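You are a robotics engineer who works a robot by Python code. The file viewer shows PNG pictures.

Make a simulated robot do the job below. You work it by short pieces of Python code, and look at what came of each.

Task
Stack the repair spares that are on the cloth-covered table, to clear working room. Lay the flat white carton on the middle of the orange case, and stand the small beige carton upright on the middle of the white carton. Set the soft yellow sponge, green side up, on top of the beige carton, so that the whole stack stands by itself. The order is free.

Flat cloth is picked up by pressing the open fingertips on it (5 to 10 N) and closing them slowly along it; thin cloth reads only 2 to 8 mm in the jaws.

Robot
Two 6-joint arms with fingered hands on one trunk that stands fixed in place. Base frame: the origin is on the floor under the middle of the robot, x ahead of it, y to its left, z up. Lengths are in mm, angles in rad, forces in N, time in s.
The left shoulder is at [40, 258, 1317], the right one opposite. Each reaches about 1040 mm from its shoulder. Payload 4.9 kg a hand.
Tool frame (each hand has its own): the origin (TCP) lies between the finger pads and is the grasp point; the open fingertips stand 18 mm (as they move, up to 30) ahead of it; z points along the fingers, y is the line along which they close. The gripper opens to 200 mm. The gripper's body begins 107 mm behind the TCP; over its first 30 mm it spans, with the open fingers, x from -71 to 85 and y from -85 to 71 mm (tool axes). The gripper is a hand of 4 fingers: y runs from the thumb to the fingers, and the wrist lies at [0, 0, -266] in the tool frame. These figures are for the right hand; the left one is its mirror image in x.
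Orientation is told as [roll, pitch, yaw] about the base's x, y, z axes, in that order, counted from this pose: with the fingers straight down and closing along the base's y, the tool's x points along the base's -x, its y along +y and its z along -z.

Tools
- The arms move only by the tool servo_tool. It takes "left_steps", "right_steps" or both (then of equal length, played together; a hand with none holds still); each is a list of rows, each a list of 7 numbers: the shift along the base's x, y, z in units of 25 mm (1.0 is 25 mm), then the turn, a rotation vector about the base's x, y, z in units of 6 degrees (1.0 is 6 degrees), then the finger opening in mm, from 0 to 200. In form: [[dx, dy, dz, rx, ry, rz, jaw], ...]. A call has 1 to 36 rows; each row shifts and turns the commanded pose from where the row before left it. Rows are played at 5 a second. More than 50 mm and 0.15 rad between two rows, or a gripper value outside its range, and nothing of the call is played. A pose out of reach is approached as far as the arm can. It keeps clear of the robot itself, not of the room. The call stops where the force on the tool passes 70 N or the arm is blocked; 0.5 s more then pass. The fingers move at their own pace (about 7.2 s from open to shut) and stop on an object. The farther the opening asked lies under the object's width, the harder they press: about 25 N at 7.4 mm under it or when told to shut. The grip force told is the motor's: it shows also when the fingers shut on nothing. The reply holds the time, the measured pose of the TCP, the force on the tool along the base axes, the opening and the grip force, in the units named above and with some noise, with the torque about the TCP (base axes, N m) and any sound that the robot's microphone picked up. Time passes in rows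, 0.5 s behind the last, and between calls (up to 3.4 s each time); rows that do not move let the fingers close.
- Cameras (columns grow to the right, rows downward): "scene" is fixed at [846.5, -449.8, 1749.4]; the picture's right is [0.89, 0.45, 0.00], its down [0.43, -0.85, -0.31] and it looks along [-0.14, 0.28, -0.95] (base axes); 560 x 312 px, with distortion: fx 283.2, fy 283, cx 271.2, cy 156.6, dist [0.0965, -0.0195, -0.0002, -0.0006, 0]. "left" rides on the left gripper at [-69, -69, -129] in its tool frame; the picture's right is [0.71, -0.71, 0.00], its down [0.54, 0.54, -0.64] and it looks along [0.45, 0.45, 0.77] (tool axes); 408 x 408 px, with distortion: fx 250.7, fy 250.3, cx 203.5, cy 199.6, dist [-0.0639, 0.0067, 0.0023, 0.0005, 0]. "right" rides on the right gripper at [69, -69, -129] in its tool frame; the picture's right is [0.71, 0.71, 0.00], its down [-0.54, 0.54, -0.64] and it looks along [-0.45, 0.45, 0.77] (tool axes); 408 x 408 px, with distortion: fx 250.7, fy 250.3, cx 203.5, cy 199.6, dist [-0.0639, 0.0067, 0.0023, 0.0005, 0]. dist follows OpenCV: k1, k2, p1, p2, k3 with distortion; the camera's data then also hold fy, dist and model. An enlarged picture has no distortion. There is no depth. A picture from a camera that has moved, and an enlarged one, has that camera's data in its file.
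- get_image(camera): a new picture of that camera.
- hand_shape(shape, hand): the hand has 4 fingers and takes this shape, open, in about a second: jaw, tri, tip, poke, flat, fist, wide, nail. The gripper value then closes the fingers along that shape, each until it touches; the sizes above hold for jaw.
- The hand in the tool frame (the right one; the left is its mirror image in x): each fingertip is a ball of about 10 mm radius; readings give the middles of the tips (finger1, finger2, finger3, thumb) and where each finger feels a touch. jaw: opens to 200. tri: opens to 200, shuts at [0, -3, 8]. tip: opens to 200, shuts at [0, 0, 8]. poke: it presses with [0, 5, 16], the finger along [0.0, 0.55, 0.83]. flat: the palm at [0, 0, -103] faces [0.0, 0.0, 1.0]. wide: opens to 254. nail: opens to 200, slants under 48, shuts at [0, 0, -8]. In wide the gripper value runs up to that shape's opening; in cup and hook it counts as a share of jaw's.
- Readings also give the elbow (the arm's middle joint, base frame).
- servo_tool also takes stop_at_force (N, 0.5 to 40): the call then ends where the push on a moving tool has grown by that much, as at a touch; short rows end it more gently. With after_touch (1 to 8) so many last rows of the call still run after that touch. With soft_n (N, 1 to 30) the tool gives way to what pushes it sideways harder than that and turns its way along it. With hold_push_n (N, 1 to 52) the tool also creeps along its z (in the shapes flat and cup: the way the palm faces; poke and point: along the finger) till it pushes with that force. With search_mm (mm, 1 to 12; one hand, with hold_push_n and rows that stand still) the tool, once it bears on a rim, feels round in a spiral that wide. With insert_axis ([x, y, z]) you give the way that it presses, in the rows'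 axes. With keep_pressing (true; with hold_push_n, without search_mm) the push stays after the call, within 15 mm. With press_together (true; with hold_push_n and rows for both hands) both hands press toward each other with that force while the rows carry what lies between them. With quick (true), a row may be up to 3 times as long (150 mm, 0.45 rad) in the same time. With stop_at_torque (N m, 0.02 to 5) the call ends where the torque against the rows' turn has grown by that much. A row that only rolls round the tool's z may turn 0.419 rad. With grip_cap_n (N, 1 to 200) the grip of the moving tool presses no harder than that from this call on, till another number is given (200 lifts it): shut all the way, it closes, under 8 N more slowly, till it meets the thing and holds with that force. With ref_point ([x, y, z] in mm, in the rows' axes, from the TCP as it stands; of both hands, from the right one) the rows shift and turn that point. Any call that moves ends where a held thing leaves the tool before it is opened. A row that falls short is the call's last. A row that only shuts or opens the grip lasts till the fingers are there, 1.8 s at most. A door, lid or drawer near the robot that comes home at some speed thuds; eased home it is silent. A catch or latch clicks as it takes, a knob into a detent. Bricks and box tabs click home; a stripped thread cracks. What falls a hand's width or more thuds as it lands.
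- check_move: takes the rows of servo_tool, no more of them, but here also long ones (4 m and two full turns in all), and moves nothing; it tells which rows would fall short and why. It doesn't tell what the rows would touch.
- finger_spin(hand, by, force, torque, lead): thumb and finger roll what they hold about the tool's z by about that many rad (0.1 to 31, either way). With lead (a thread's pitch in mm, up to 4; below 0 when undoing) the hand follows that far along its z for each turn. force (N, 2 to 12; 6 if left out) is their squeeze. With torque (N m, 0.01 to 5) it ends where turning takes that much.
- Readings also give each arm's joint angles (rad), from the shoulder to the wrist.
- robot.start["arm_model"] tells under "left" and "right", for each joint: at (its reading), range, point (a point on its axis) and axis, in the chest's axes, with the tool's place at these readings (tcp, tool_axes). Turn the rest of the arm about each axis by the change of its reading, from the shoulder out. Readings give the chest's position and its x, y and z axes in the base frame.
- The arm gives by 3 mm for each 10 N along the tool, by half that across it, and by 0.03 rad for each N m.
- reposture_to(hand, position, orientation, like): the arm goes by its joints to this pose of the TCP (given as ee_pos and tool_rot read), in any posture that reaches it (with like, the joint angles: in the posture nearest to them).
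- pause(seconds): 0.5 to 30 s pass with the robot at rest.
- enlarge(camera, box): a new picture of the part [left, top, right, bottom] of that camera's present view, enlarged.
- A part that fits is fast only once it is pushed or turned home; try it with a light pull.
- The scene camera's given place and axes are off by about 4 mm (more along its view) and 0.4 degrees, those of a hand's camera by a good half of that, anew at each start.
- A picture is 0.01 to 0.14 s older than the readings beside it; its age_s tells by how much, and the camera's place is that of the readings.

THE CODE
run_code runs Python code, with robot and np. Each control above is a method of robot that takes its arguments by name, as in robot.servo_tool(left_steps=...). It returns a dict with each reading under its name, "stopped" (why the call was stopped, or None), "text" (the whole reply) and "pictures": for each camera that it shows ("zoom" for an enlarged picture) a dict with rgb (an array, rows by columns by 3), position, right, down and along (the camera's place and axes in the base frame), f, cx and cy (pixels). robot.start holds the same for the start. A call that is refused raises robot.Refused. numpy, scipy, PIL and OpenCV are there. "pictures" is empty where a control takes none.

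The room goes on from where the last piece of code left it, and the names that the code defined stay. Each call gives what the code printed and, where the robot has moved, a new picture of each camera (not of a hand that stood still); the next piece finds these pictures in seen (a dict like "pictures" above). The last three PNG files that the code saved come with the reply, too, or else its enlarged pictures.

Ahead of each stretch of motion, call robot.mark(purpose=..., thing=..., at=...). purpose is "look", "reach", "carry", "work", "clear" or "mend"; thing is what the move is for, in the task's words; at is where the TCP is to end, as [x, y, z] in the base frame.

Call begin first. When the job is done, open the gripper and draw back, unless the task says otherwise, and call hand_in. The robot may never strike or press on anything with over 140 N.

Request:
begin()

```text
The code runs in /workdir/runs/start0.
time: 0.0
left_ee_pos: [746.8, -0.7, 1099.7]
left_tool_rot: [0.0, 0.0, -0.364]
left_wrist_force: [0.5, -0.5, -0.2]
left_ft_torque: [0.0, 0.03, 0.0]
left_grip_width: 199.9
left_gripper_force: 0.1
left_shape: jaw
left_fingertips: [[-109.8, 0.2, 8.0], [0.1, 110.3, 8.0], [110.9, 0.8, 8.4], [-0.5, -110.6, 8.7]]
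left_joint angles: [1.292, -0.372, 0.0, 0.634, 2.03, 2.527, -2.62]
left_elbow: [382.0, 124.2, 1254.8]
right_ee_pos: [486.3, -553.7, 1042.4]
right_tool_rot: [0.0, 0.0, -0.364]
right_wrist_force: [-0.3, -0.7, -0.1]
right_ft_torque: [0.01, -0.02, 0.0]
right_grip_width: 199.8
right_gripper_force: 0.1
right_shape: jaw
right_fingertips: [[109.1, -0.4, 8.3], [-0.2, 110.0, 7.8], [-108.2, -0.8, 7.5], [0.6, -110.0, 8.2]]
right_joint angles: [-0.305, 1.972, 0.0, 1.784, 2.304, -1.407, -0.595]
right_elbow: [113.1, -600.9, 1447.8]
chest position: [0.3, 0.1, 1317.0]
chest axes: [[1.0, 0.0, 0.0], [0.0, 1.0, 0.0], [0.0, 0.0, 1.0]]
at 0 s; pictures: scene, right, left
```

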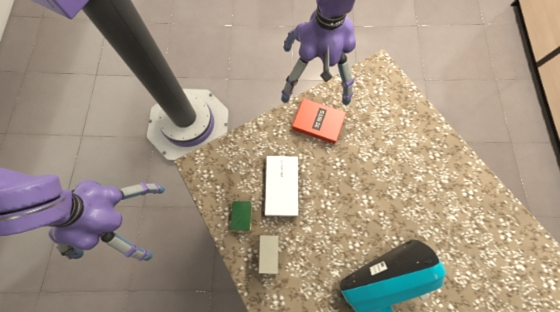

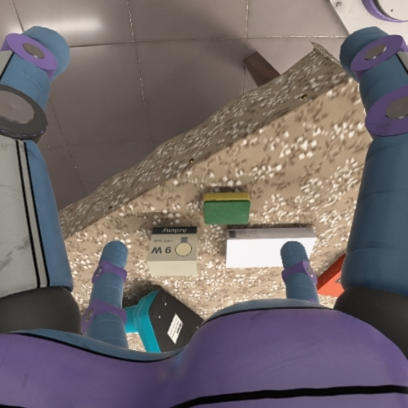

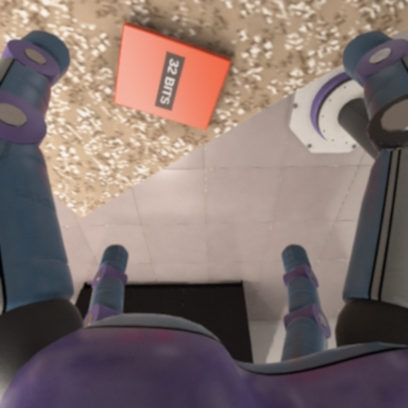

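```python
from PIL import Image
print(robot.start.keys())
for c,p in robot.start['pictures'].items():
    print(c,{k:(v if k!='rgb' else v.shape) for k,v in p.items()})
print(robot.start['arm_model'])
Z={}
Z['s1']=robot.enlarge(camera='scene',box=[215,145,325,285])['pictures']['zoom']
Z['s2']=robot.enlarge(camera='scene',box=[280,85,360,155])['pictures']['zoom']
Z['r1']=robot.enlarge(camera='right',box=[135,175,345,305])['pictures']['zoom']
for k,p in Z.items(): print(k,{a:(v if a!='rgb' else v.shape) for a,v in p.items()})
```

```text
dict_keys(['stopped', 'text', 'time', 'left_ee_pos', 'left_tool_rot', 'left_wrist_force', 'left_ft_torque', 'left_grip_width', 'left_gripper_force', 'left_shape', 'left_fingertips', 'left_joint angles', 'left_elbow', 'right_ee_pos', 'right_tool_rot', 'right_wrist_force', 'right_ft_torque', 'right_grip_width', 'right_gripper_force', 'right_shape', 'right_fingertips', 'right_joint angles', 'right_elbow', 'chest position', 'chest axes', 'pictures', 'arm_model'])
scene {'position': array([ 846.5, -449.8, 1749.4]), 'right': array([0.8919, 0.4522, 0.    ]), 'down': array([ 0.4292, -0.8467, -0.3145]), 'along': array([-0.1422,  0.2805, -0.9493]), 'f': 283.2, 'cx': 271.2, 'cy': 156.6, 'fy': 283.0, 'dist': array([ 0.0965, -0.0195, -0.0002, -0.0006,  0.    ]), 'model': 'radial', 'age_s': 0.097, 'rgb': (312, 560, 3)}
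right {'position': array([ 396.3, -594.6, 1172.3]), 'right': array([-4.081e-01,  9.129e-01,  5.000e-04]), 'down': array([0.6999, 0.3125, 0.6423]), 'along': array([ 0.5862,  0.2625, -0.7665]), 'f': 250.7, 'cx': 203.5, 'cy': 199.6, 'fy': 250.3, 'dist': array([-0.0639,  0.0067,  0.0023,  0.0005,  0.    ]), 'model': 'radial', 'age_s': 0.105, 'rgb': (408, 408, 3)}
left {'position': array([ 784.7,  -91.1, 1230. ]), 'right': array([-9.124e-01, -4.093e-01,  3.000e-04]), 'down': array([-0.3133,  0.6989,  0.643 ]), 'along': array([-0.2634,  0.5866, -0.7659]), 'f': 250.7, 'cx': 203.5, 'cy': 199.6, 'fy': 250.3, 'dist': array([-0.0639,  0.0067,  0.0023,  0.0005,  0.    ]), 'model': 'radial', 'age_s': 0.097, 'rgb': (408, 408, 3)}
{'left': {'at': [1.29154, -0.37176, 0.0, 0.6339, 2.02912, 2.52671, -2.62044], 'range': [[-1.15192, 2.96706], [-0.40143, 2.56563], [0.0, 0.0], [0.03491, 2.51327], [-2.86234, 2.86234], [-2.86234, 2.86234], [-3.00197, 3.00197]], 'point': [[40.0, 181.6, 0.0], [40.0, 258.1, 0.0], [140.3, 217.4, -28.7], [383.2, 122.5, -64.3], [506.0, 78.2, -48.5], [745.4, -0.9, 49.5], [745.4, -1.0, -5.5]], 'axis': [[0.0, -1.0, 0.0], [0.2756, 0.0, 0.9613], [0.0, 0.0, 0.0], [-0.3492, -0.9317, 0.1001], [-0.8849, 0.2927, -0.3624], [-0.5482, 0.6705, 0.4999], [0.0, 0.0003, 1.0]], 'slides': [False, False, False, False, False, False, False], 'tcp': [745.4, -1.0, -216.2], 'tool_axes': [[-0.9344, 0.3562, -0.0002], [0.3562, 0.9344, -0.0003], [0.0, -0.0003, -1.0]]}, 'right': {'at': [-0.30473, 1.97275, 0.0, 1.78303, 2.30314, -1.40761, -0.59446], 'range': [[-1.15192, 2.96706], [-0.40143, 2.56563], [0.0, 0.0], [0.03491, 2.51327], [-2.86234, 2.86234], [-2.86234, 2.86234], [-3.00197, 3.00197]], 'point': [[40.0, -181.7, 0.0], [40.0, -258.1, 0.0], [53.1, -361.1, 41.8], [115.1, -601.5, 129.4], [241.0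, -606.3, 91.9], [486.6, -553.9, -8.7], [486.6, -553.9, -63.7]], 'axis': [[0.0, -1.0, 0.0], [-0.9539, 0.0, 0.3001], [0.0, 0.0, 0.0], [0.2762, 0.3912, 0.8779], [0.9078, 0.1938, -0.3719], [0.4974, -0.7088, -0.5001], [0.0001, 0.0, -1.0]], 'slides': [False, False, False, False, False, False, False], 'tcp': [486.6, -553.9, -274.4], 'tool_axes': [[-0.9343, 0.3565, -0.0001], [0.3565, 0.9343, 0.0], [0.0001, 0.0, -1.0]]}}
s1 {'position': array([ 846.5, -449.8, 1749.4]), 'right': array([0.8919, 0.4522, 0.    ]), 'down': array([ 0.4292, -0.8467, -0.3145]), 'along': array([-0.1422,  0.2805, -0.9493]), 'f': 640.6, 'cx': 282.5, 'cy': 26.2, 'age_s': 0.097, 'rgb': (312, 560, 3)}
s2 {'position': array([ 846.5, -449.8, 1749.4]), 'right': array([0.8919, 0.4522, 0.    ]), 'down': array([ 0.4292, -0.8467, -0.3145]), 'along': array([-0.1422,  0.2805, -0.9493]), 'f': 1267.5, 'cx': 63.4, 'cy': 318.7, 'age_s': 0.097, 'rgb': (312, 560, 3)}
r1 {'position': array([ 396.3, -594.6, 1172.3]), 'right': array([-4.081e-01,  9.129e-01,  5.000e-04]), 'down': array([0.6999, 0.3125, 0.6423]), 'along': array([ 0.5862,  0.2625, -0.7665]), 'f': 475.2, 'cx': 131.7, 'cy': 125.2, 'age_s': 0.105, 'rgb': (408, 408, 3)}
at 0 s; pictures: 002_zoom.png, 003_zoom.png, 004_zoom.png
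```

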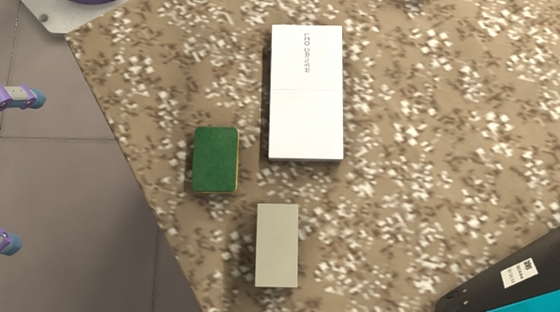

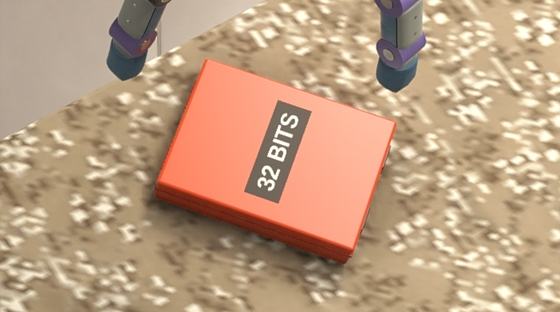

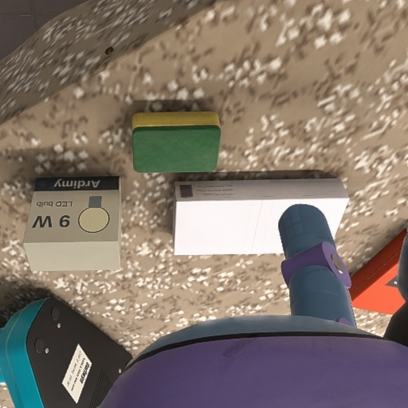

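```python
import cv2
def zoom(cam,box,name=None,sc=2):
    p=robot.enlarge(camera=cam,box=box)['pictures']['zoom']
    if name:
        Z[name]=p
        im=Image.fromarray(p['rgb']); im=im.resize((im.width*sc,im.height*sc),Image.BICUBIC); im.save(name+'.png')
    return p
zoom('right',[140,215,210,285],'rb')
zoom('right',[192,175,262,245],'rs')
zoom('right',[220,200,320,300],'rw')
```

```text
at 0 s; pictures: rb.png, rs.png, rw.png
```

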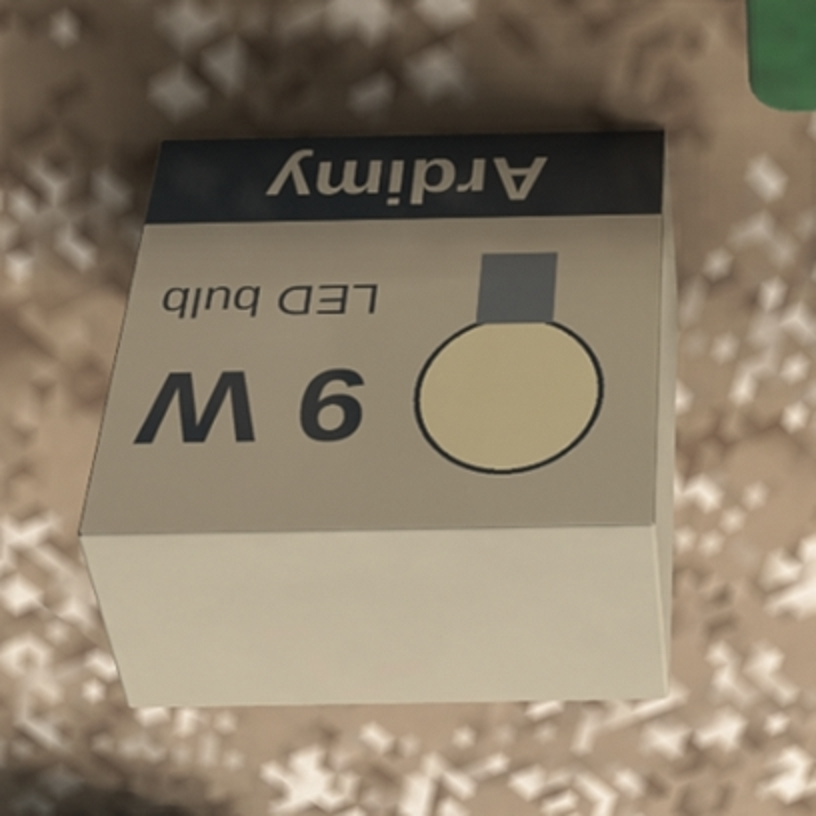

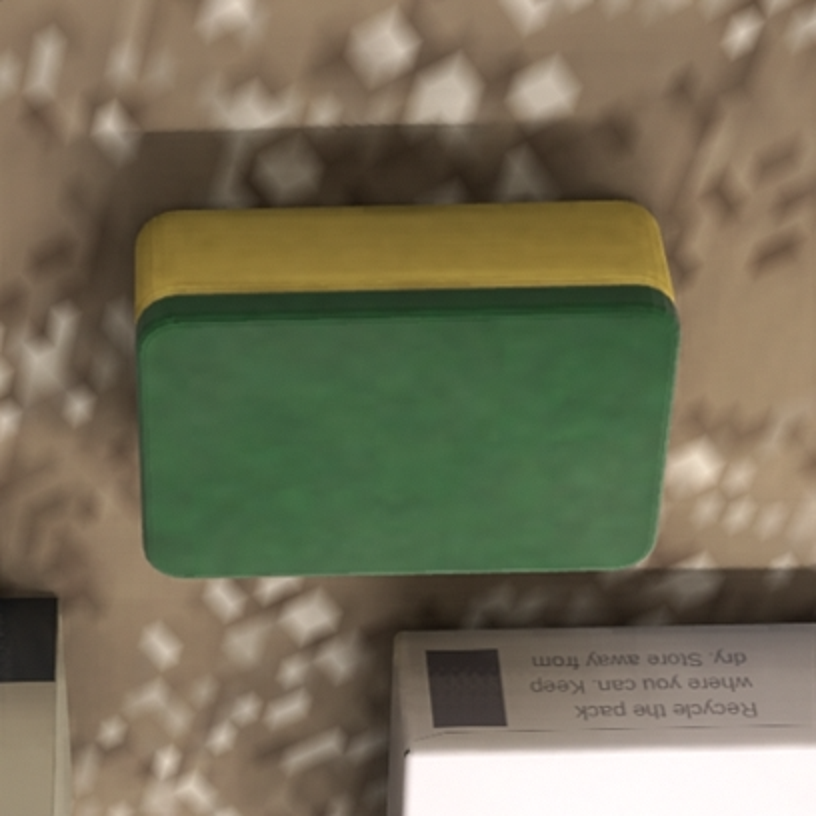

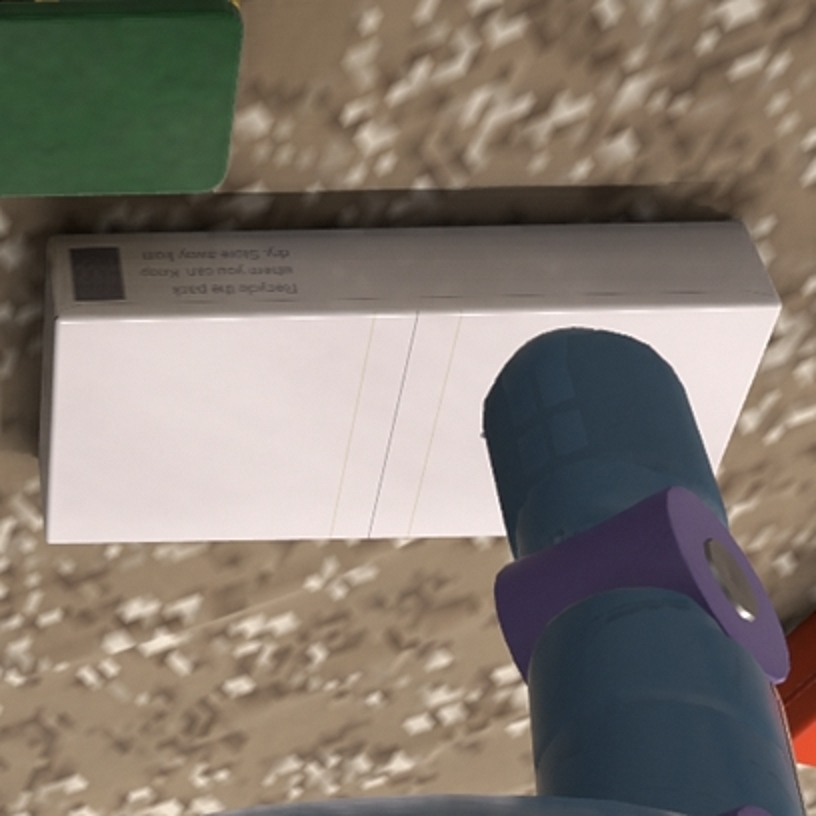

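```python
zoom('scene',[222,229,316,281],'sb')
zoom('scene',[194,190,288,242],'ss')
zoom('scene',[215,150,345,222],'sw')
```

```text
at 0 s; pictures: sb.png, ss.png, sw.png
```

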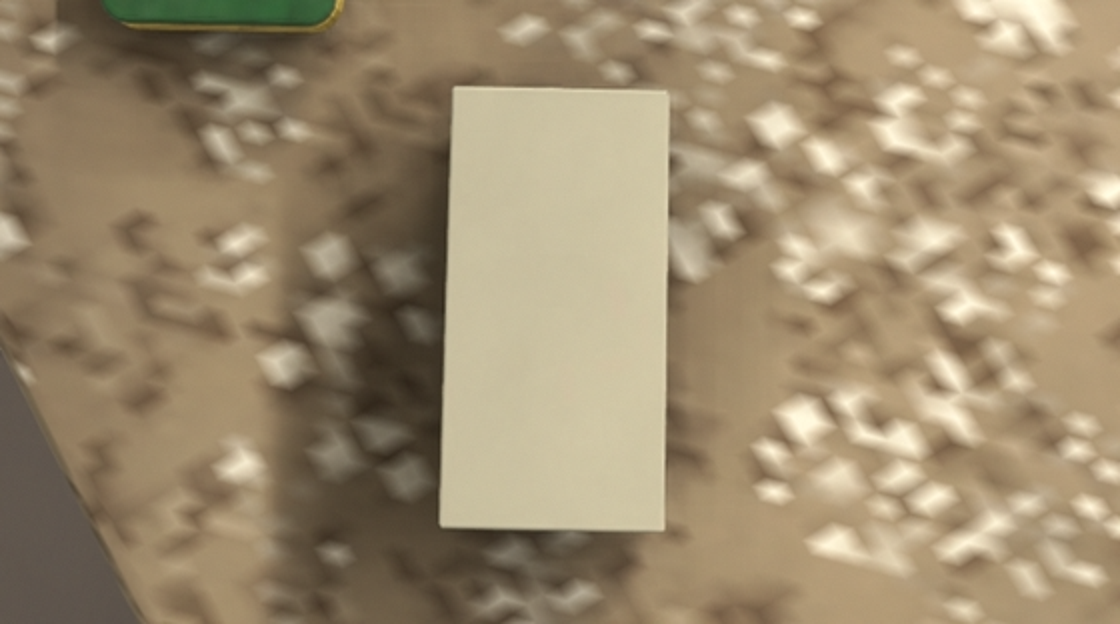

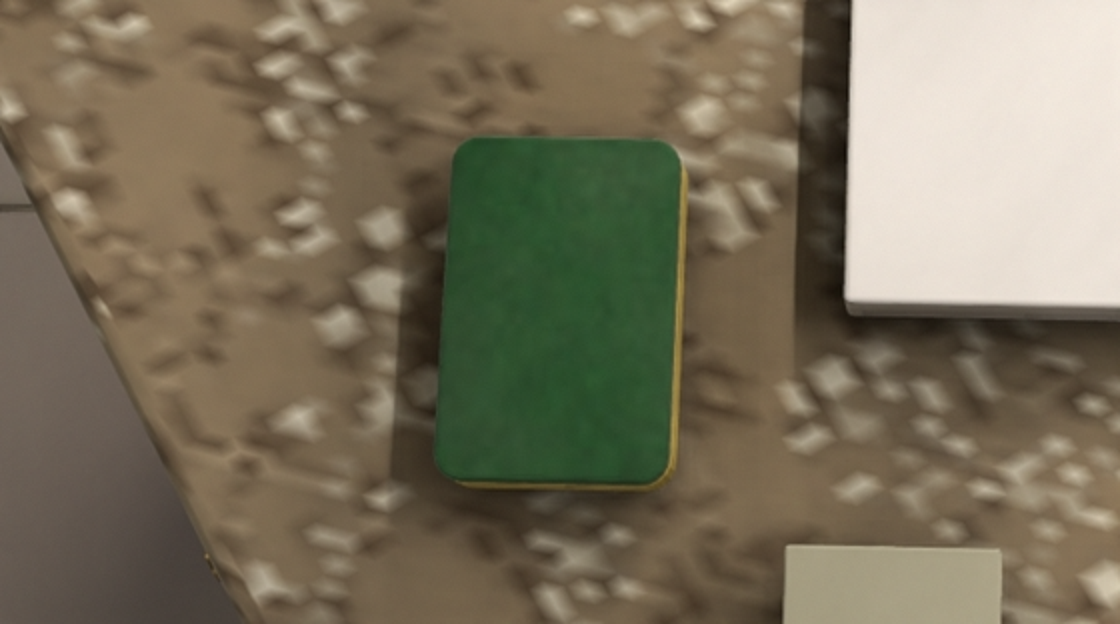

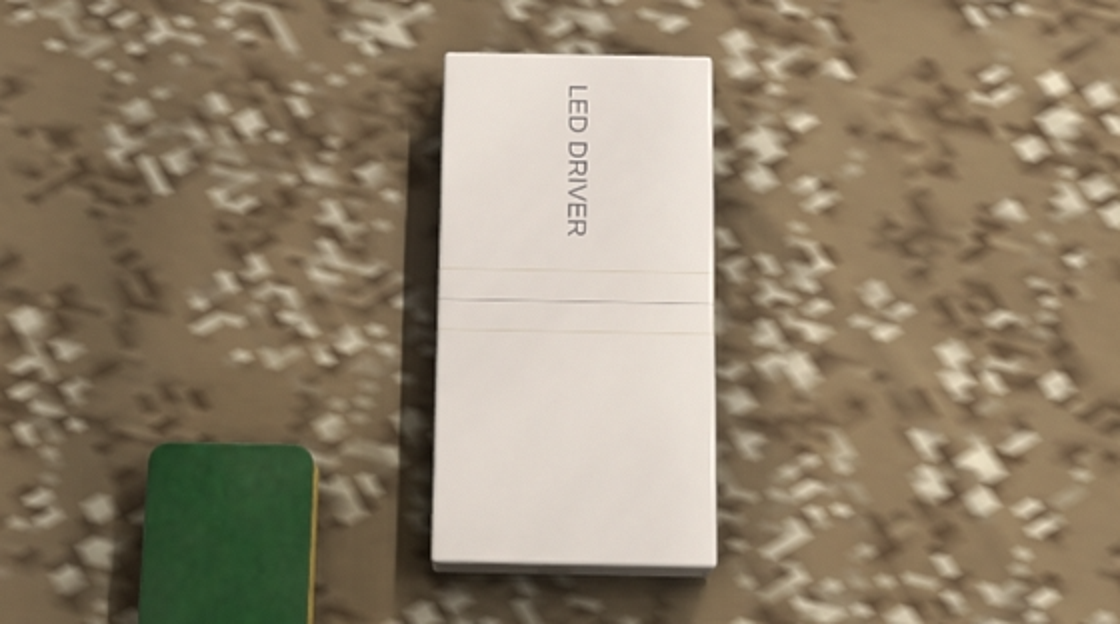

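```python
zoom('scene',[270,94,366,148],'so')
zoom('left',[105,10,240,145],'lo')
```

```text
at 0 s; pictures: so.png, lo.png
```

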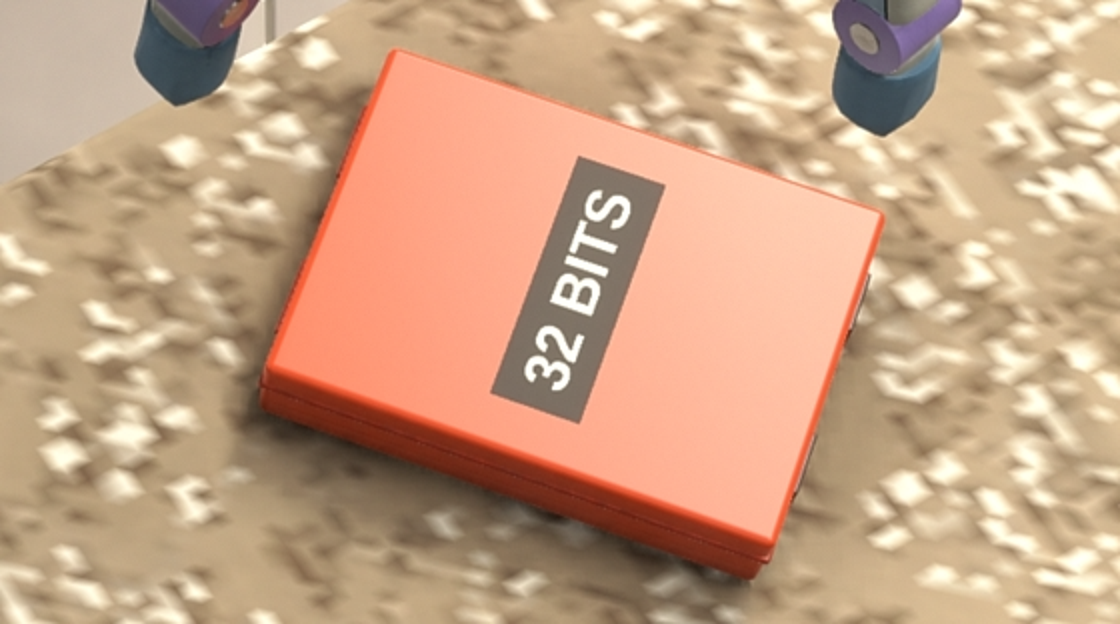

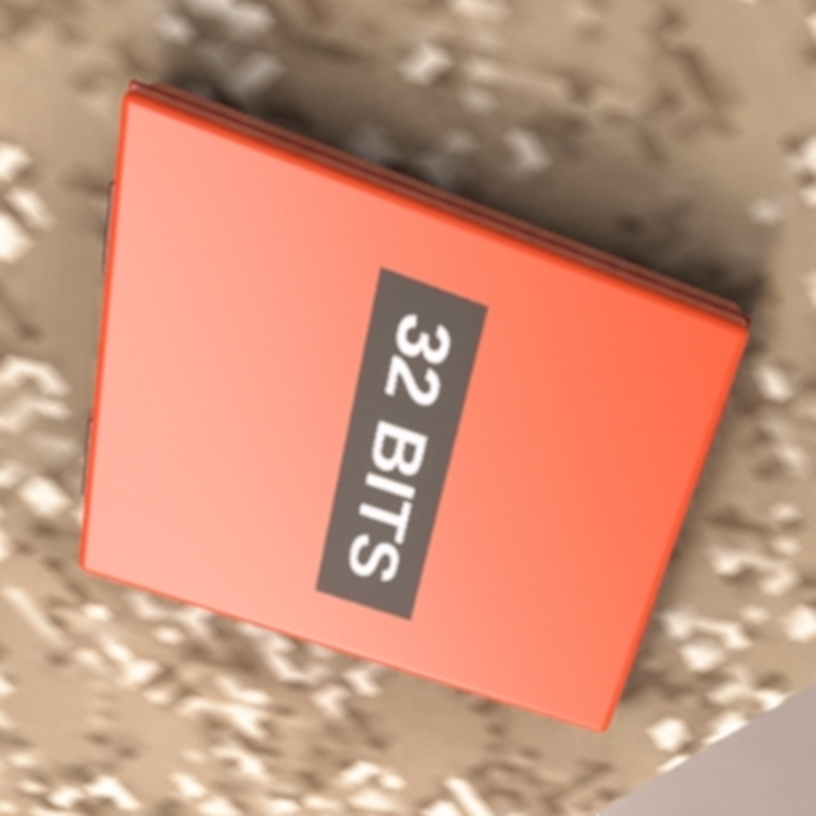

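```python
np.set_printoptions(precision=1,suppress=True)
def ray(p,u,v,sc=2):
    if isinstance(p,str): p=Z[p]
    u=(u+.5)/sc-.5; v=(v+.5)/sc-.5
    if 'dist' in p and p['dist'] is not None:
        K=np.array([[p['f'],0,p['cx']],[0,p.get('fy',p['f']),p['cy']],[0,0,1]])
        x,y=cv2.undistortPoints(np.array([[[u,v]]],float),K,np.array(p['dist']))[0,0]
    else: x,y=(u-p['cx'])/p['f'],(v-p['cy'])/p['f']
    d=np.array(p['right'])*x+np.array(p['down'])*y+np.array(p['along'])
    return np.array(p['position'],float),d/np.linalg.norm(d)
def tri(*rs):
    A=np.zeros((3,3));b=np.zeros(3)
    for o,d in rs:
        M=np.eye(3)-np.outer(d,d);A+=M;b+=M@o
    x=np.linalg.solve(A,b)
    return x,[round(float(np.linalg.norm(np.cross(x-o,d))),1) for o,d in rs]
def onz(r,z):
    o,d=r; return o+d*(z-o[2])/d[2]
def proj(p,X,sc=1):
    if isinstance(p,str): p=Z[p]
    q=np.array(X,float)-p['position']; x=q@p['right']/(q@p['along']); y=q@p['down']/(q@p['along'])
    if 'dist' in p:
        k1,k2,p1,p2,k3=p['dist']; r2=x*x+y*y; s=1+k1*r2+k2*r2*r2
        x,y=x*s+2*p1*x*y+p2*(r2+2*x*x),y*s+p1*(r2+2*y*y)+2*p2*x*y
    return (np.array([x*p['f']+p['cx'],y*p.get('fy',p['f'])+p['cy']])+.5)*sc-.5
print('beige')
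for a,b in [((80,535),(440,527)),((654,524),(453,86)),((667,696),(669,90)),((131,708),(665,531))]:
    print(tri(ray('rb',*a),ray('sb',*b)))
print('white')
for a,b in [((57,318),(431,563)),((781,307),(445,52)),((48,543),(717,568)),((418,312),(438,299)),((369,538),(714,303))]:
    print(tri(ray('rw',*a),ray('sw',*b)))
print('sponge')
for a,b in [((137,326),(433,481)),((683,312),(453,137)),((652,569),(683,139)),((145,579),(671,484))]:
    print(tri(ray('rs',*a),ray('ss',*b)))
print('orange')
for a,b in [((126,92),(778,545)),((750,328),(265,370)),((607,732),(393,47)),((80,570),(886,213)),((381,267),(580,424)),((488,307),(491,393)),((411,620),(578,156)),((316,589),(665,185))]:
    print(tri(ray('lo',*a),ray('so',*b)))
```

```text
beige
(array([ 842.1, -522.4,  853.4]), [3.9, 3.9])
(array([ 797.2, -428.4,  853. ]), [3.7, 3.7])
(array([ 846.7, -404.5,  852.8]), [3.8, 3.8])
(array([ 891.6, -498.3,  853.5]), [3.9, 3.9])
white
(array([ 777.8, -360.9,  787.6]), [2.8, 2.8])
(array([ 687.9, -172.5,  787.9]), [2.4, 2.4])
(array([ 877.2, -312.5,  787.7]), [2.7, 2.7])
(array([ 732.8, -266.7,  787.6]), [2.6, 2.6])
(array([ 832. , -218.5,  787.9]), [2.7, 2.7])
sponge
(array([ 698.9, -455. ,  785.6]), [3.2, 3.2])
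(array([ 657.5, -369.2,  784.9]), [2.8, 2.8])
(array([ 716. , -340.3,  783.7]), [3.1, 3.1])
(array([ 757.7, -426.5,  783.6]), [3.7, 3.7])
orange
(array([882.4, -16.4, 803.4]), [5.2, 5.2])
(array([719.7, -39.4, 822.2]), [2.7, 2.7])
(array([713.9,  60. , 859.1]), [1.8, 1.8])
(array([871.1, 110.9, 791.1]), [4.6, 4.6])
(array([812.2, -10.3, 814.5]), [4.2, 4.2])
(array([783.8, -14.6, 819.1]), [3.8, 3.8])
(array([775.5,  65.2, 831.4]), [4.0, 4.0])
(array([803.2,  73.7, 819.4]), [4.4, 4.4])
at 0 s; pictures: none, as the robot has not moved
```

```python
zoom('right',[300,240,365,305],'ro')
```

```text
at 0 s; pictures: ro.png
```

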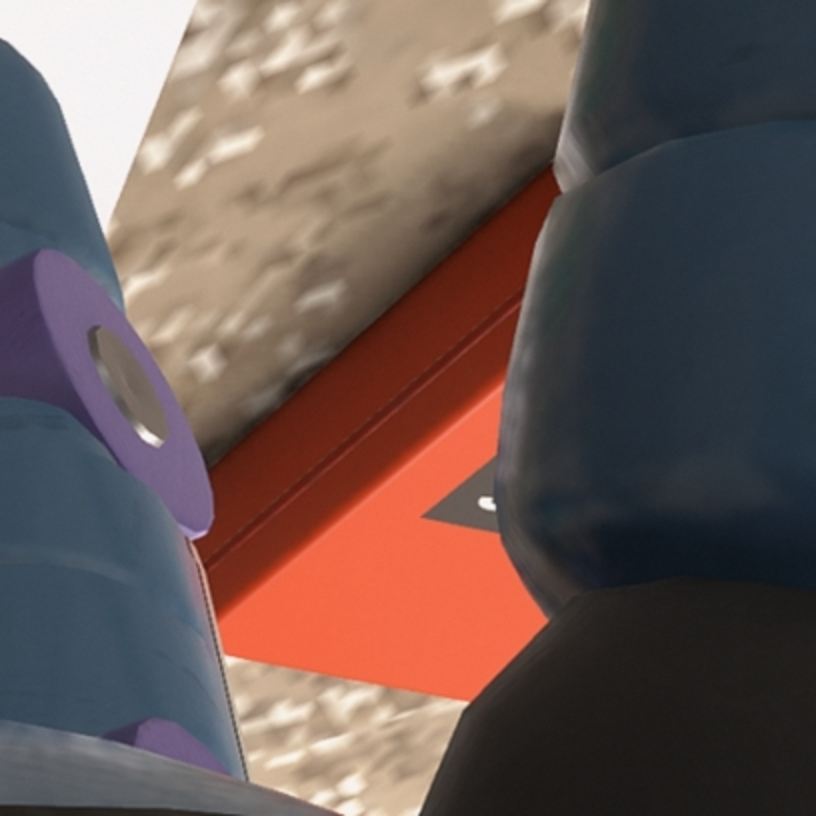

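```python
from scipy.optimize import least_squares
from scipy.spatial.transform import Rotation as Rot
print(tri(ray('ro',421,517),ray('so',580,424)),tri(ray('ro',421,517),ray('lo',381,267)))
# obj: cx,cy,yaw(of short axis a), A(size along a), B(size along b), top z
init=dict(b=[844,-463,.45,55,104,853],w=[782,-242,.45,110,209,788],s=[707,-398,.45,65,95,784],o=[795,40,.14,165,125,805],l=[795,40,.14,29,85,805])
obs=[('rb','b',-1,-1,1,80,535),('rb','b',-1,1,1,654,524),('rb','b',1,1,1,667,696),('rb','b',1,-1,1,131,708),('rb','b',-1,-1,0,162,141),('rb','b',-1,1,0,664,130),
('sb','b',-1,-1,1,440,527),('sb','b',-1,1,1,453,86),('sb','b',1,1,1,669,90),('sb','b',1,-1,1,665,531),
('rw','w',-1,-1,1,57,318),('rw','w',-1,1,1,781,307),('rw','w',1,-1,1,48,543),('rw','w',-1,-1,0,48,236),('rw','w',-1,1,0,741,219),
('sw','w',-1,-1,1,431,563),('sw','w',-1,1,1,445,52),('sw','w',1,-1,1,717,568),('sw','w',1,1,1,712,57),
('rs','s',-1,-1,1,137,326),('rs','s',-1,1,1,683,312),('rs','s',1,1,1,652,569),('rs','s',1,-1,1,145,579),
('ss','s',-1,-1,1,433,481),('ss','s',-1,1,1,453,137),('ss','s',1,1,1,683,139),('ss','s',1,-1,1,671,484),
('lo','o',1,-1,1,126,92),('lo','o',-1,-1,1,750,328),('lo','o',-1,1,1,607,732),('lo','o',1,1,1,80,570),
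('so','o',1,-1,1,778,545),('so','o',-1,-1,1,265,370),('so','o',-1,1,1,393,47),('so','o',1,1,1,886,213),('so','o',1,-1,0,754,582),('so','o',-1,-1,0,260,410),
('lo','l',1,-1,1,381,267),('lo','l',-1,-1,1,488,307),('lo','l',-1,1,1,411,620),('lo','l',1,1,1,316,589),
('so','l',1,-1,1,580,424),('so','l',-1,-1,1,491,393),('so','l',-1,1,1,578,156),('so','l',1,1,1,665,185),('ro','l',1,-1,1,421,517)]
names=list(init)
def corner(o,sa,sb,top,tz):
    c,s=np.cos(o[2]),np.sin(o[2])
    return np.array([o[0]+sa*o[3]/2*c-sb*o[4]/2*s,o[1]+sa*o[3]/2*s+sb*o[4]/2*c,o[5] if top else tz])
def corr(p,e):
    q=dict(p); B=np.array([p['right'],p['down'],p['along']]).T
    q['position']=p['position']+B@e[:3]; B2=B@Rot.from_rotvec(e[3:]).as_matrix()
    q['right'],q['down'],q['along']=B2.T; return q
def unpack(x):
    O={n:x[6*i:6*i+6].copy() for i,n in enumerate(names)}; k=6*len(names)
    return O,x[k],{c:x[k+1+6*i:k+7+6*i] for i,c in enumerate('srl')}
def res(x):
    O,tz,E=unpack(x); r=[]
    for im,n,sa,sb,t,u,v in obs:
        r+=list((proj(corr(Z[im],E[im[0]]),corner(O[n],sa,sb,t,tz),2)-[u,v])/(3 if n in 'os' else 1.5))
    r+=list(E['s'][:3]/[3,3,5])+list(E['s'][3:]/.005)
    for c in 'rl': r+=list(E[c][:3]/2)+list(E[c][3:]/.003)
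    r.append((O['l'][5]-O['o'][5]-.7)/.5)
    return np.array(r)
x0=np.r_[np.concatenate([init[n] for n in names]),755,np.zeros(18)]
S=least_squares(res,x0,x_scale='jac'); O,tz,E=unpack(S.x)
sd=np.sqrt(np.diag(np.linalg.inv(S.jac.T@S.jac)))
np.set_printoptions(precision=3)
print(S.cost,tz);
for n in O: print(n,O[n],unpack(sd)[0][n])
print(E)
```

```text
(array([816.4,   1.8, 789. ]), [1.7, 1.7]) (array([810.1,  -8.4, 794.6]), [0.9, 0.9])
15.248301147043371 761.3329071570223
b [ 840.002 -466.889    0.455   54.578  103.215  858.315] [1.898 1.62  0.003 0.369 0.503 2.48 ]
w [ 777.556 -249.161    0.452  109.135  205.798  794.637] [1.77  1.694 0.003 0.673 0.991 2.779]
s [ 703.339 -402.682    0.454   63.762   94.278  792.027] [1.694 1.574 0.005 0.617 0.627 2.755]
o [791.349  35.512   0.107 168.625 123.31  794.591] [1.943 2.546 0.004 1.055 0.958 2.948]
l [791.285  35.755   0.105  29.623  89.593 795.377] [1.913 2.527 0.004 0.355 0.619 2.935]
{'s': array([-3.063,  3.579, -1.538, -0.001, -0.004, -0.001]), 'r': array([ 1.535,  0.331, -0.133, -0.002, -0.   , -0.002]), 'l': array([-1.114,  0.058,  0.111,  0.   , -0.   , -0.001])}
at 0 s; pictures: none, as the robot has not moved
```

```python
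AM=robot.start['arm_model']; CH=np.array(robot.start['chest position'])
R0=np.diag([-1.,1,-1])
def Rof(rpy): return Rot.from_euler('xyz',rpy).as_matrix()@R0
def rpyof(R): return Rot.from_matrix(R@R0.T).as_euler('xyz')
def fk(q,h='right',full=False):
    m=AM[h]; R=np.eye(3); t=np.zeros(3); pts=[]
    for i in range(7):
        a=np.array(m['axis'][i]); p=np.array(m['point'][i]); pts.append(R@p+t+CH)
        if not a.any(): continue
        Ri=Rot.from_rotvec(a/np.linalg.norm(a)*(q[i]-m['at'][i])).as_matrix()
        t=t+R@(p-Ri@p); R=R@Ri
    P=R@np.array(m['tcp'])+t+CH; RR=R@np.array(m['tool_axes']).T
    return (P,RR,pts) if full else (P,RR)
def ik(P,R,q0,h='right'):
    idx=[0,1,3,4,5,6]; rg=np.array(AM[h]['range'])[idx]
    def f(x):
        q=np.zeros(7);q[idx]=x;p,r=fk(q,h)
        return np.r_[p-P,300*Rot.from_matrix(r@R.T).as_rotvec()]
    s=least_squares(f,np.clip(np.array(q0)[idx],rg[:,0]+1e-3,rg[:,1]-1e-3),bounds=(rg[:,0],rg[:,1]))
    q=np.zeros(7);q[idx]=s.x;return q,np.linalg.norm(s.fun)
for q4 in [0.035,.17,.3,.4,.5,.6]:
    q=np.array(AM['right']['at']);q[3]=q4;print(q4,np.linalg.norm(fk(q,full=True)[2][5]-[40,-258,1317]))
zoom('scene',[30,170,190,270],'h1')
zoom('scene',[240,0,400,115],'h2')
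print(robot.check_move(right_steps=[[(778-486)/25,(-249+554)/25,(786-1042)/25,0,0,0,200]])['text'])
```

```text
0.035 772.0439133269185
0.17 773.8234037176943
0.3 772.2092871457005
0.4 768.7497349092807
0.5 763.3706954014592
0.6 756.0856557866077
right hand would fall short: row 1 (row 1: joint 2 at its end (1 is at the shoulder); short by 352.0 mm and 0.0 rad; no clear posture reaches the last pose from here; it does with the tool turned by [0.209, -0.471, 0.0] rad about the base axes)
right fingertips at the last pose, as now bent (base frame): [[677.0, -210.0, 778.0], [817.0, -147.0, 778.0], [880.0, -288.0, 778.0], [739.0, -352.0, 778.0]]
at 0 s; pictures: scene, h1.png, h2.png
```

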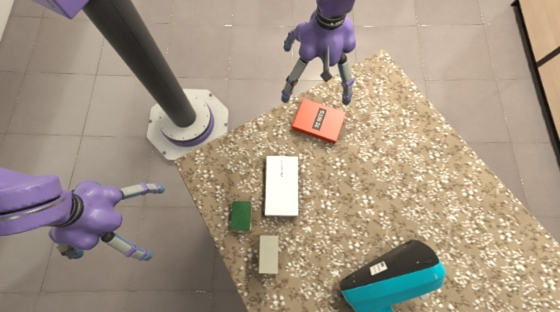

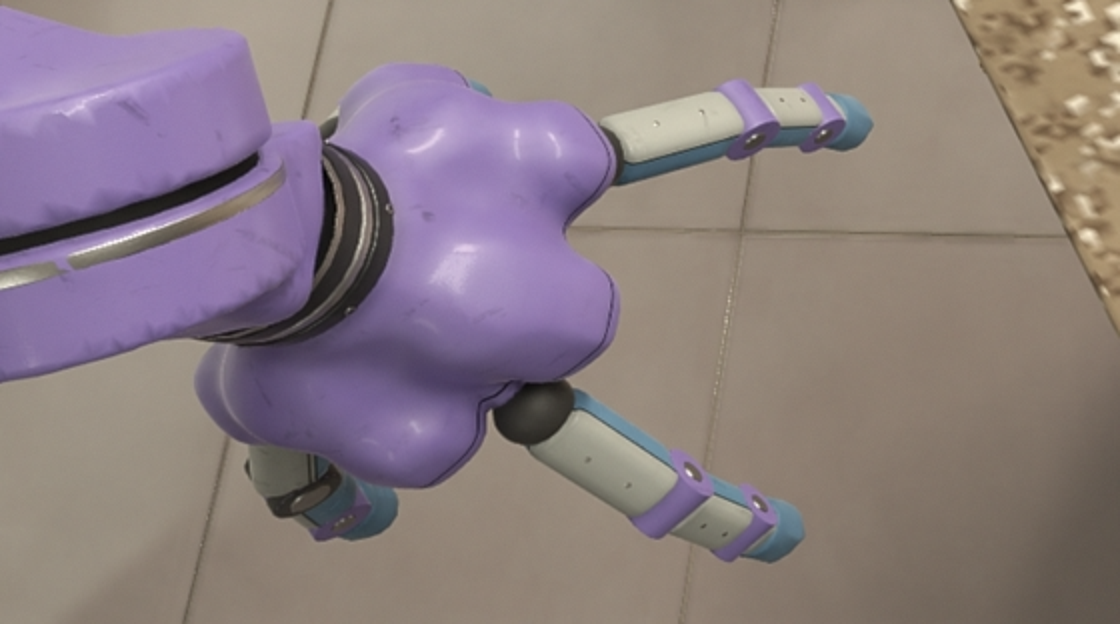

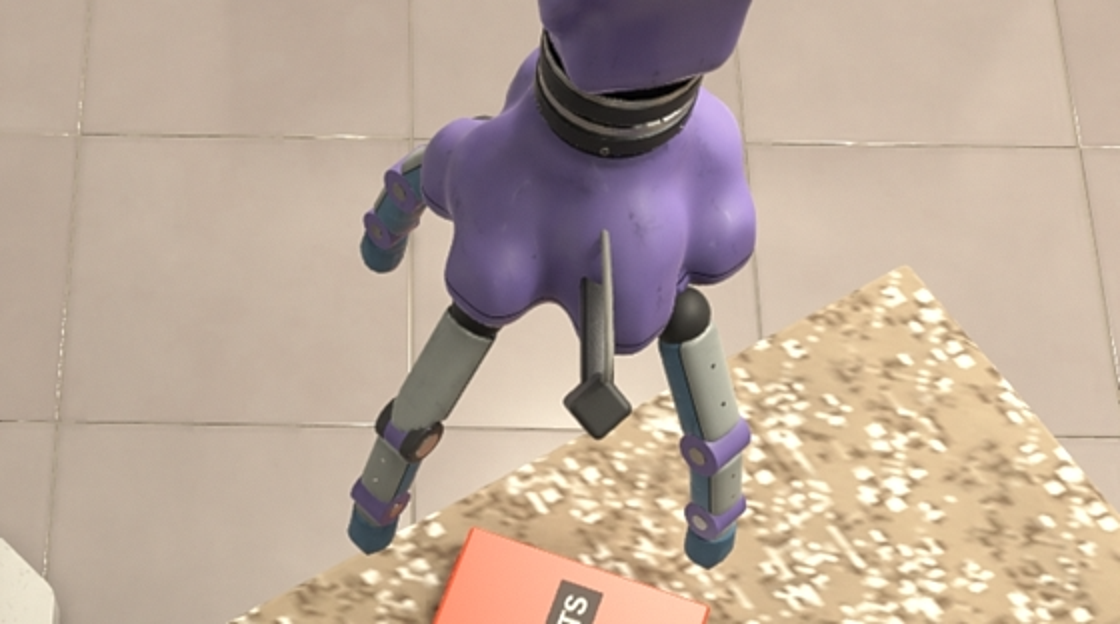

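```python
def wrist(q3,h='right'):
    q=np.array(AM[h]['at']);q[[0,1,3]]=q3;return fk(q,h,True)[2][5]
def wik(W,h='right'):
    rg=np.array(AM[h]['range'])[[0,1,3]]; out=[]
    for q0 in ([-.3,2,1.7],[1.2,0,.7],[2.5,1,1.5],[-1,2.4,1]):
        s=least_squares(lambda x:wrist(x,h)-W,q0,bounds=(rg[:,0],rg[:,1]))
        e=np.linalg.norm(s.fun)
        if not any(np.allclose(s.x,o[0],atol=.02) for o in out): out.append((s.x,round(e,1)))
    return out
T=dict(w=[778,-249,786],b=[840,-467,840],s=[703,-403,785],ow=[791,35,820],ob=[791,35,906],os=[791,35,949])
np.set_printoptions(precision=2)
for h,sy in (('right',-258),('left',258)):
  for n,P in T.items():
    P=np.array(P,float);u=P-[40,sy,0];u[2]=0;u/=np.linalg.norm(u)
    for th in (0,5,10,15,20,25,30,40):
        t=np.radians(th);W=P-266*(u*np.sin(t)+[0,0,-np.cos(t)])
        o=sorted(wik(W,h),key=lambda a:a[1])
        if o[0][1]<15: print(h,n,th,W,o[:2])
```

```text
right w 0 [ 778. -249. 1052.] [(array([ 1.14, -0.01,  0.17]), np.float64(10.1)), (array([-0.98,  2.57,  1.63]), np.float64(328.2))]
right w 5 [ 754.82 -249.28 1050.99] [(array([ 0.95, -0.01,  0.51]), np.float64(0.0)), (array([-0.98,  2.57,  1.66]), np.float64(312.0))]
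right w 10 [ 731.81 -249.56 1047.96] [(array([ 0.82, -0.01,  0.74]), np.float64(0.0)), (array([-0.98,  2.57,  1.69]), np.float64(296.8))]
right w 15 [ 709.16 -249.84 1042.94] [(array([ 0.72, -0.01,  0.9 ]), np.float64(0.0)), (array([-0.98,  2.57,  1.72]), np.float64(282.8))]
right w 20 [ 687.03 -250.11 1035.96] [(array([ 0.63, -0.01,  1.02]), np.float64(0.0)), (array([-0.99,  2.57,  1.75]), np.float64(269.9))]
right w 25 [ 665.59 -250.37 1027.08] [(array([ 0.56, -0.01,  1.11]), np.float64(0.0)), (array([-1.  ,  2.57,  1.78]), np.float64(258.5))]
right w 30 [ 645.01 -250.62 1016.36] [(array([ 0.49, -0.01,  1.19]), np.float64(0.0)), (array([-1.01,  2.57,  1.8 ]), np.float64(248.6))]
right w 40 [ 607.03 -251.08  989.77] [(array([ 0.38, -0.01,  1.3 ]), np.float64(0.0)), (array([-1.06,  2.57,  1.83]), np.float64(233.9))]
right b 20 [ 751.98 -444.   1089.96] [(array([1.06, 0.25, 0.37]), np.float64(0.0)), (array([-1.13,  2.57,  1.28]), np.float64(180.9))]
right b 25 [ 731.23 -438.58 1081.08] [(array([0.9 , 0.26, 0.64]), np.float64(0.0)), (array([-1.13,  2.57,  1.32]), np.float64(169.7))]
right b 30 [ 711.32 -433.38 1070.36] [(array([0.79, 0.26, 0.8 ]), np.float64(0.0)), (array([-1.13,  2.57,  1.36]), np.float64(160.0))]
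right b 40 [ 674.57 -423.78 1043.77] [(array([0.64, 0.27, 0.99]), np.float64(0.0)), (array([-1.15,  2.57,  1.43]), np.float64(145.7))]
right s 0 [ 703. -403. 1051.] [(array([0.74, 0.22, 0.86]), np.float64(0.0)), (array([-1.12,  2.57,  1.44]), np.float64(176.9))]
right s 5 [ 680.35 -398.05 1049.99] [(array([0.65, 0.23, 1.  ]), np.float64(0.0)), (array([-1.11,  2.57,  1.48]), np.float64(163.5))]
right s 10 [ 657.88 -393.13 1046.96] [(array([0.56, 0.24, 1.12]), np.float64(0.0)), (array([-1.1 ,  2.57,  1.53]), np.float64(151.2))]
right s 15 [ 635.74 -388.29 1041.94] [(array([0.49, 0.24, 1.22]), np.float64(0.0)), (array([-1.1 ,  2.57,  1.57]), np.float64(140.3))]
right s 20 [ 614.12 -383.56 1034.96] [(array([0.42, 0.25, 1.31]), np.float64(0.0)), (array([-1.1 ,  2.57,  1.62]), np.float64(130.8))]
right s 25 [ 593.18 -378.98 1026.08] [(array([0.36, 0.25, 1.38]), np.float64(0.0)), (array([-1.11,  2.57,  1.65]), np.float64(122.9))]
right s 30 [ 573.07 -374.58 1015.36] [(array([0.29, 0.26, 1.44]), np.float64(0.0)), (array([-1.13,  2.57,  1.69]), np.float64(116.7))]
right s 40 [ 535.97 -366.47  988.77] [(array([0.18, 0.26, 1.52]), np.float64(0.0)), (array([-1.15,  2.57,  1.75]), np.float64(109.7))]
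right ow 15 [ 726.86    9.98 1076.94] [(array([ 1.14, -0.35,  0.17]), np.float64(1.4)), (array([-0.76,  2.57,  2.05]), np.float64(481.6))]
right ow 20 [ 706.24    1.93 1069.96] [(array([ 0.89, -0.37,  0.6 ]), np.float64(0.0)), (array([-0.78,  2.57,  2.07]), np.float64(465.0))]
right ow 25 [ 686.27   -5.86 1061.08] [(array([ 0.77, -0.38,  0.77]), np.float64(0.0)), (array([-0.79,  2.57,  2.08]), np.float64(449.6))]
right ow 30 [ 667.1   -13.34 1050.36] [(array([ 0.68, -0.39,  0.89]), np.float64(0.0)), (array([-0.81,  2.57,  2.09]), np.float64(435.6))]
right ow 40 [ 631.71  -27.15 1023.77] [(array([ 0.53, -0.4 ,  1.05]), np.float64(0.0)), (array([-0.86,  2.57,  2.11]), np.float64(412.1))]
right ob 10 [ 747.97   18.21 1167.96] [(array([ 1.27, -0.37,  0.17]), np.float64(0.4)), (array([-0.63,  2.57,  2.07]), np.float64(485.7))]
right ob 15 [ 726.86    9.98 1162.94] [(array([ 1.  , -0.39,  0.64]), np.float64(0.0)), (array([-0.63,  2.57,  2.09]), np.float64(467.6))]
right ob 20 [ 706.24    1.93 1155.96] [(array([ 0.88, -0.4 ,  0.82]), np.float64(0.0)), (array([-0.64,  2.57,  2.1 ]), np.float64(450.3))]
right ob 25 [ 686.27   -5.86 1147.08] [(array([ 0.79, -0.4 ,  0.94]), np.float64(6.6)), (array([-0.65,  2.57,  2.12]), np.float64(434.1))]
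right ob 30 [ 667.1   -13.34 1136.36] [(array([ 0.72, -0.4 ,  1.04]), np.float64(12.6)), (array([-0.67,  2.57,  2.14]), np.float64(419.1))]
right os 10 [ 747.97   18.21 1210.96] [(array([ 1.18, -0.38,  0.43]), np.float64(0.0)), (array([-0.56,  2.57,  2.08]), np.float64(481.2))]
right os 15 [ 726.86    9.98 1205.94] [(array([ 1.01, -0.4 ,  0.71]), np.float64(0.0)), (array([-0.57,  2.57,  2.1 ]), np.float64(462.9))]
right os 20 [ 706.24    1.93 1198.96] [(array([ 0.91, -0.4 ,  0.87]), np.float64(5.7)), (array([-0.57,  2.57,  2.12]), np.float64(445.3))]
right os 25 [ 686.27   -5.86 1190.08] [(array([ 0.83, -0.4 ,  0.98]), np.float64(13.6)), (array([-0.58,  2.57,  2.14]), np.float64(428.7))]
left ow 10 [ 746.72   48.15 1081.96] [(array([ 1.13, -0.28,  0.22]), np.float64(0.0)), (array([-0.79,  2.57,  1.97]), np.float64(446.3))]
left ow 15 [ 725.     54.6  1076.94] [(array([ 0.9 , -0.29,  0.63]), np.float64(0.0)), (array([-0.8 ,  2.57,  1.99]), np.float64(429.4))]
left ow 20 [ 703.79   60.9  1069.96] [(array([ 0.78, -0.3 ,  0.81]), np.float64(0.0)), (array([-0.81,  2.57,  2.  ]), np.float64(413.6))]
left ow 25 [ 683.23   67.   1061.08] [(array([ 0.69, -0.31,  0.93]), np.float64(0.0)), (array([-0.82,  2.57,  2.02]), np.float64(399.0))]
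left ow 30 [ 663.5    72.86 1050.36] [(array([ 0.61, -0.31,  1.03]), np.float64(0.0)), (array([-0.84,  2.57,  2.04]), np.float64(385.7))]
left ow 40 [ 627.09   83.67 1023.77] [(array([ 0.48, -0.32,  1.17]), np.float64(0.0)), (array([-0.89,  2.57,  2.06]), np.float64(364.0))]
left ob 5 [ 768.78   41.6  1170.99] [(array([ 1.28, -0.28,  0.17]), np.float64(0.1)), (array([-0.66,  2.57,  1.98]), np.float64(450.5))]
left ob 10 [ 746.72   48.15 1167.96] [(array([ 1.01, -0.3 ,  0.65]), np.float64(0.0)), (array([-0.66,  2.57,  2.  ]), np.float64(432.3))]
left ob 15 [ 725.     54.6  1162.94] [(array([ 0.9 , -0.31,  0.84]), np.float64(0.0)), (array([-0.67,  2.57,  2.02]), np.float64(414.8))]
left ob 20 [ 703.79   60.9  1155.96] [(array([ 0.8 , -0.32,  0.98]), np.float64(0.0)), (array([-0.67,  2.57,  2.04]), np.float64(398.2))]
left ob 25 [ 683.23   67.   1147.08] [(array([ 0.72, -0.33,  1.1 ]), np.float64(0.0)), (array([-0.68,  2.57,  2.06]), np.float64(382.7))]
left ob 30 [ 663.5    72.86 1136.36] [(array([ 0.64, -0.34,  1.19]), np.float64(0.0)), (array([-0.7 ,  2.57,  2.08]), np.float64(368.5))]
left ob 40 [ 627.09   83.67 1109.77] [(array([ 0.51, -0.36,  1.33]), np.float64(0.0)), (array([-0.74,  2.57,  2.11]), np.float64(344.3))]
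left os 5 [ 768.78   41.6  1213.99] [(array([ 1.2 , -0.29,  0.44]), np.float64(0.0)), (array([-0.6 ,  2.57,  1.99]), np.float64(445.9))]
left os 10 [ 746.72   48.15 1210.96] [(array([ 1.03, -0.31,  0.72]), np.float64(0.0)), (array([-0.6 ,  2.57,  2.01]), np.float64(427.5))]
left os 15 [ 725.     54.6  1205.94] [(array([ 0.92, -0.32,  0.9 ]), np.float64(0.0)), (array([-0.6 ,  2.57,  2.03]), np.float64(409.8))]
left os 20 [ 703.79   60.9  1198.96] [(array([ 0.83, -0.33,  1.04]), np.float64(0.0)), (array([-0.6 ,  2.57,  2.05]), np.float64(392.9))]
left os 25 [ 683.23   67.   1190.08] [(array([ 0.75, -0.35,  1.15]), np.float64(0.0)), (array([-0.61,  2.57,  2.08]), np.float64(377.0))]
left os 30 [ 663.5    72.86 1179.36] [(array([ 0.68, -0.36,  1.25]), np.float64(0.0)), (array([-0.62,  2.57,  2.1 ]), np.float64(362.3))]
left os 40 [ 627.09   83.67 1152.77] [(array([ 0.54, -0.38,  1.39]), np.float64(0.0)), (array([-0.66,  2.57,  2.13]), np.float64(336.9))]
at 0 s; pictures: none, as the robot has not moved
```

```python
robot.mark(purpose='reach',thing='flat white carton',at=[778,-249,786])
r=robot.hand_shape(shape='tip',hand='right');print(r['text'])
```

```text
time: 0.9
left_ee_pos: [746.8, -0.7, 1099.8]
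left_tool_rot: [0.0, 0.0, -0.364]
left_wrist_force: [-0.1, 0.4, -0.5]
left_ft_torque: [0.01, -0.01, 0.02]
left_grip_width: 199.9
left_gripper_force: 0.1
left_shape: jaw
left_fingertips: [[-109.8, 0.2, 8.0], [0.1, 110.3, 8.0], [110.9, 0.8, 8.4], [-0.5, -110.6, 8.7]]
left_joint angles: [1.292, -0.372, 0.0, 0.634, 2.03, 2.527, -2.62]
left_elbow: [382.0, 124.2, 1254.8]
right_ee_pos: [486.3, -553.7, 1042.4]
right_tool_rot: [0.0, 0.0, -0.364]
right_wrist_force: [0.7, -1.5, -0.7]
right_ft_torque: [-0.02, 0.0, 0.0]
right_grip_width: 199.8
right_gripper_force: 0.0
right_shape: tip
right_fingertips: [[144.5, -0.3, -11.8], [-0.2, 110.0, 7.8], [-143.8, -0.1, -11.9], [0.6, -110.0, 8.2]]
right_joint angles: [-0.305, 1.972, 0.0, 1.784, 2.304, -1.408, -0.595]
right_elbow: [113.1, -600.9, 1447.8]
chest position: [0.3, 0.1, 1317.0]
chest axes: [[1.0, 0.0, 0.0], [0.0, 1.0, 0.0], [0.0, 0.0, 1.0]]
at 1 s; pictures: scene
```

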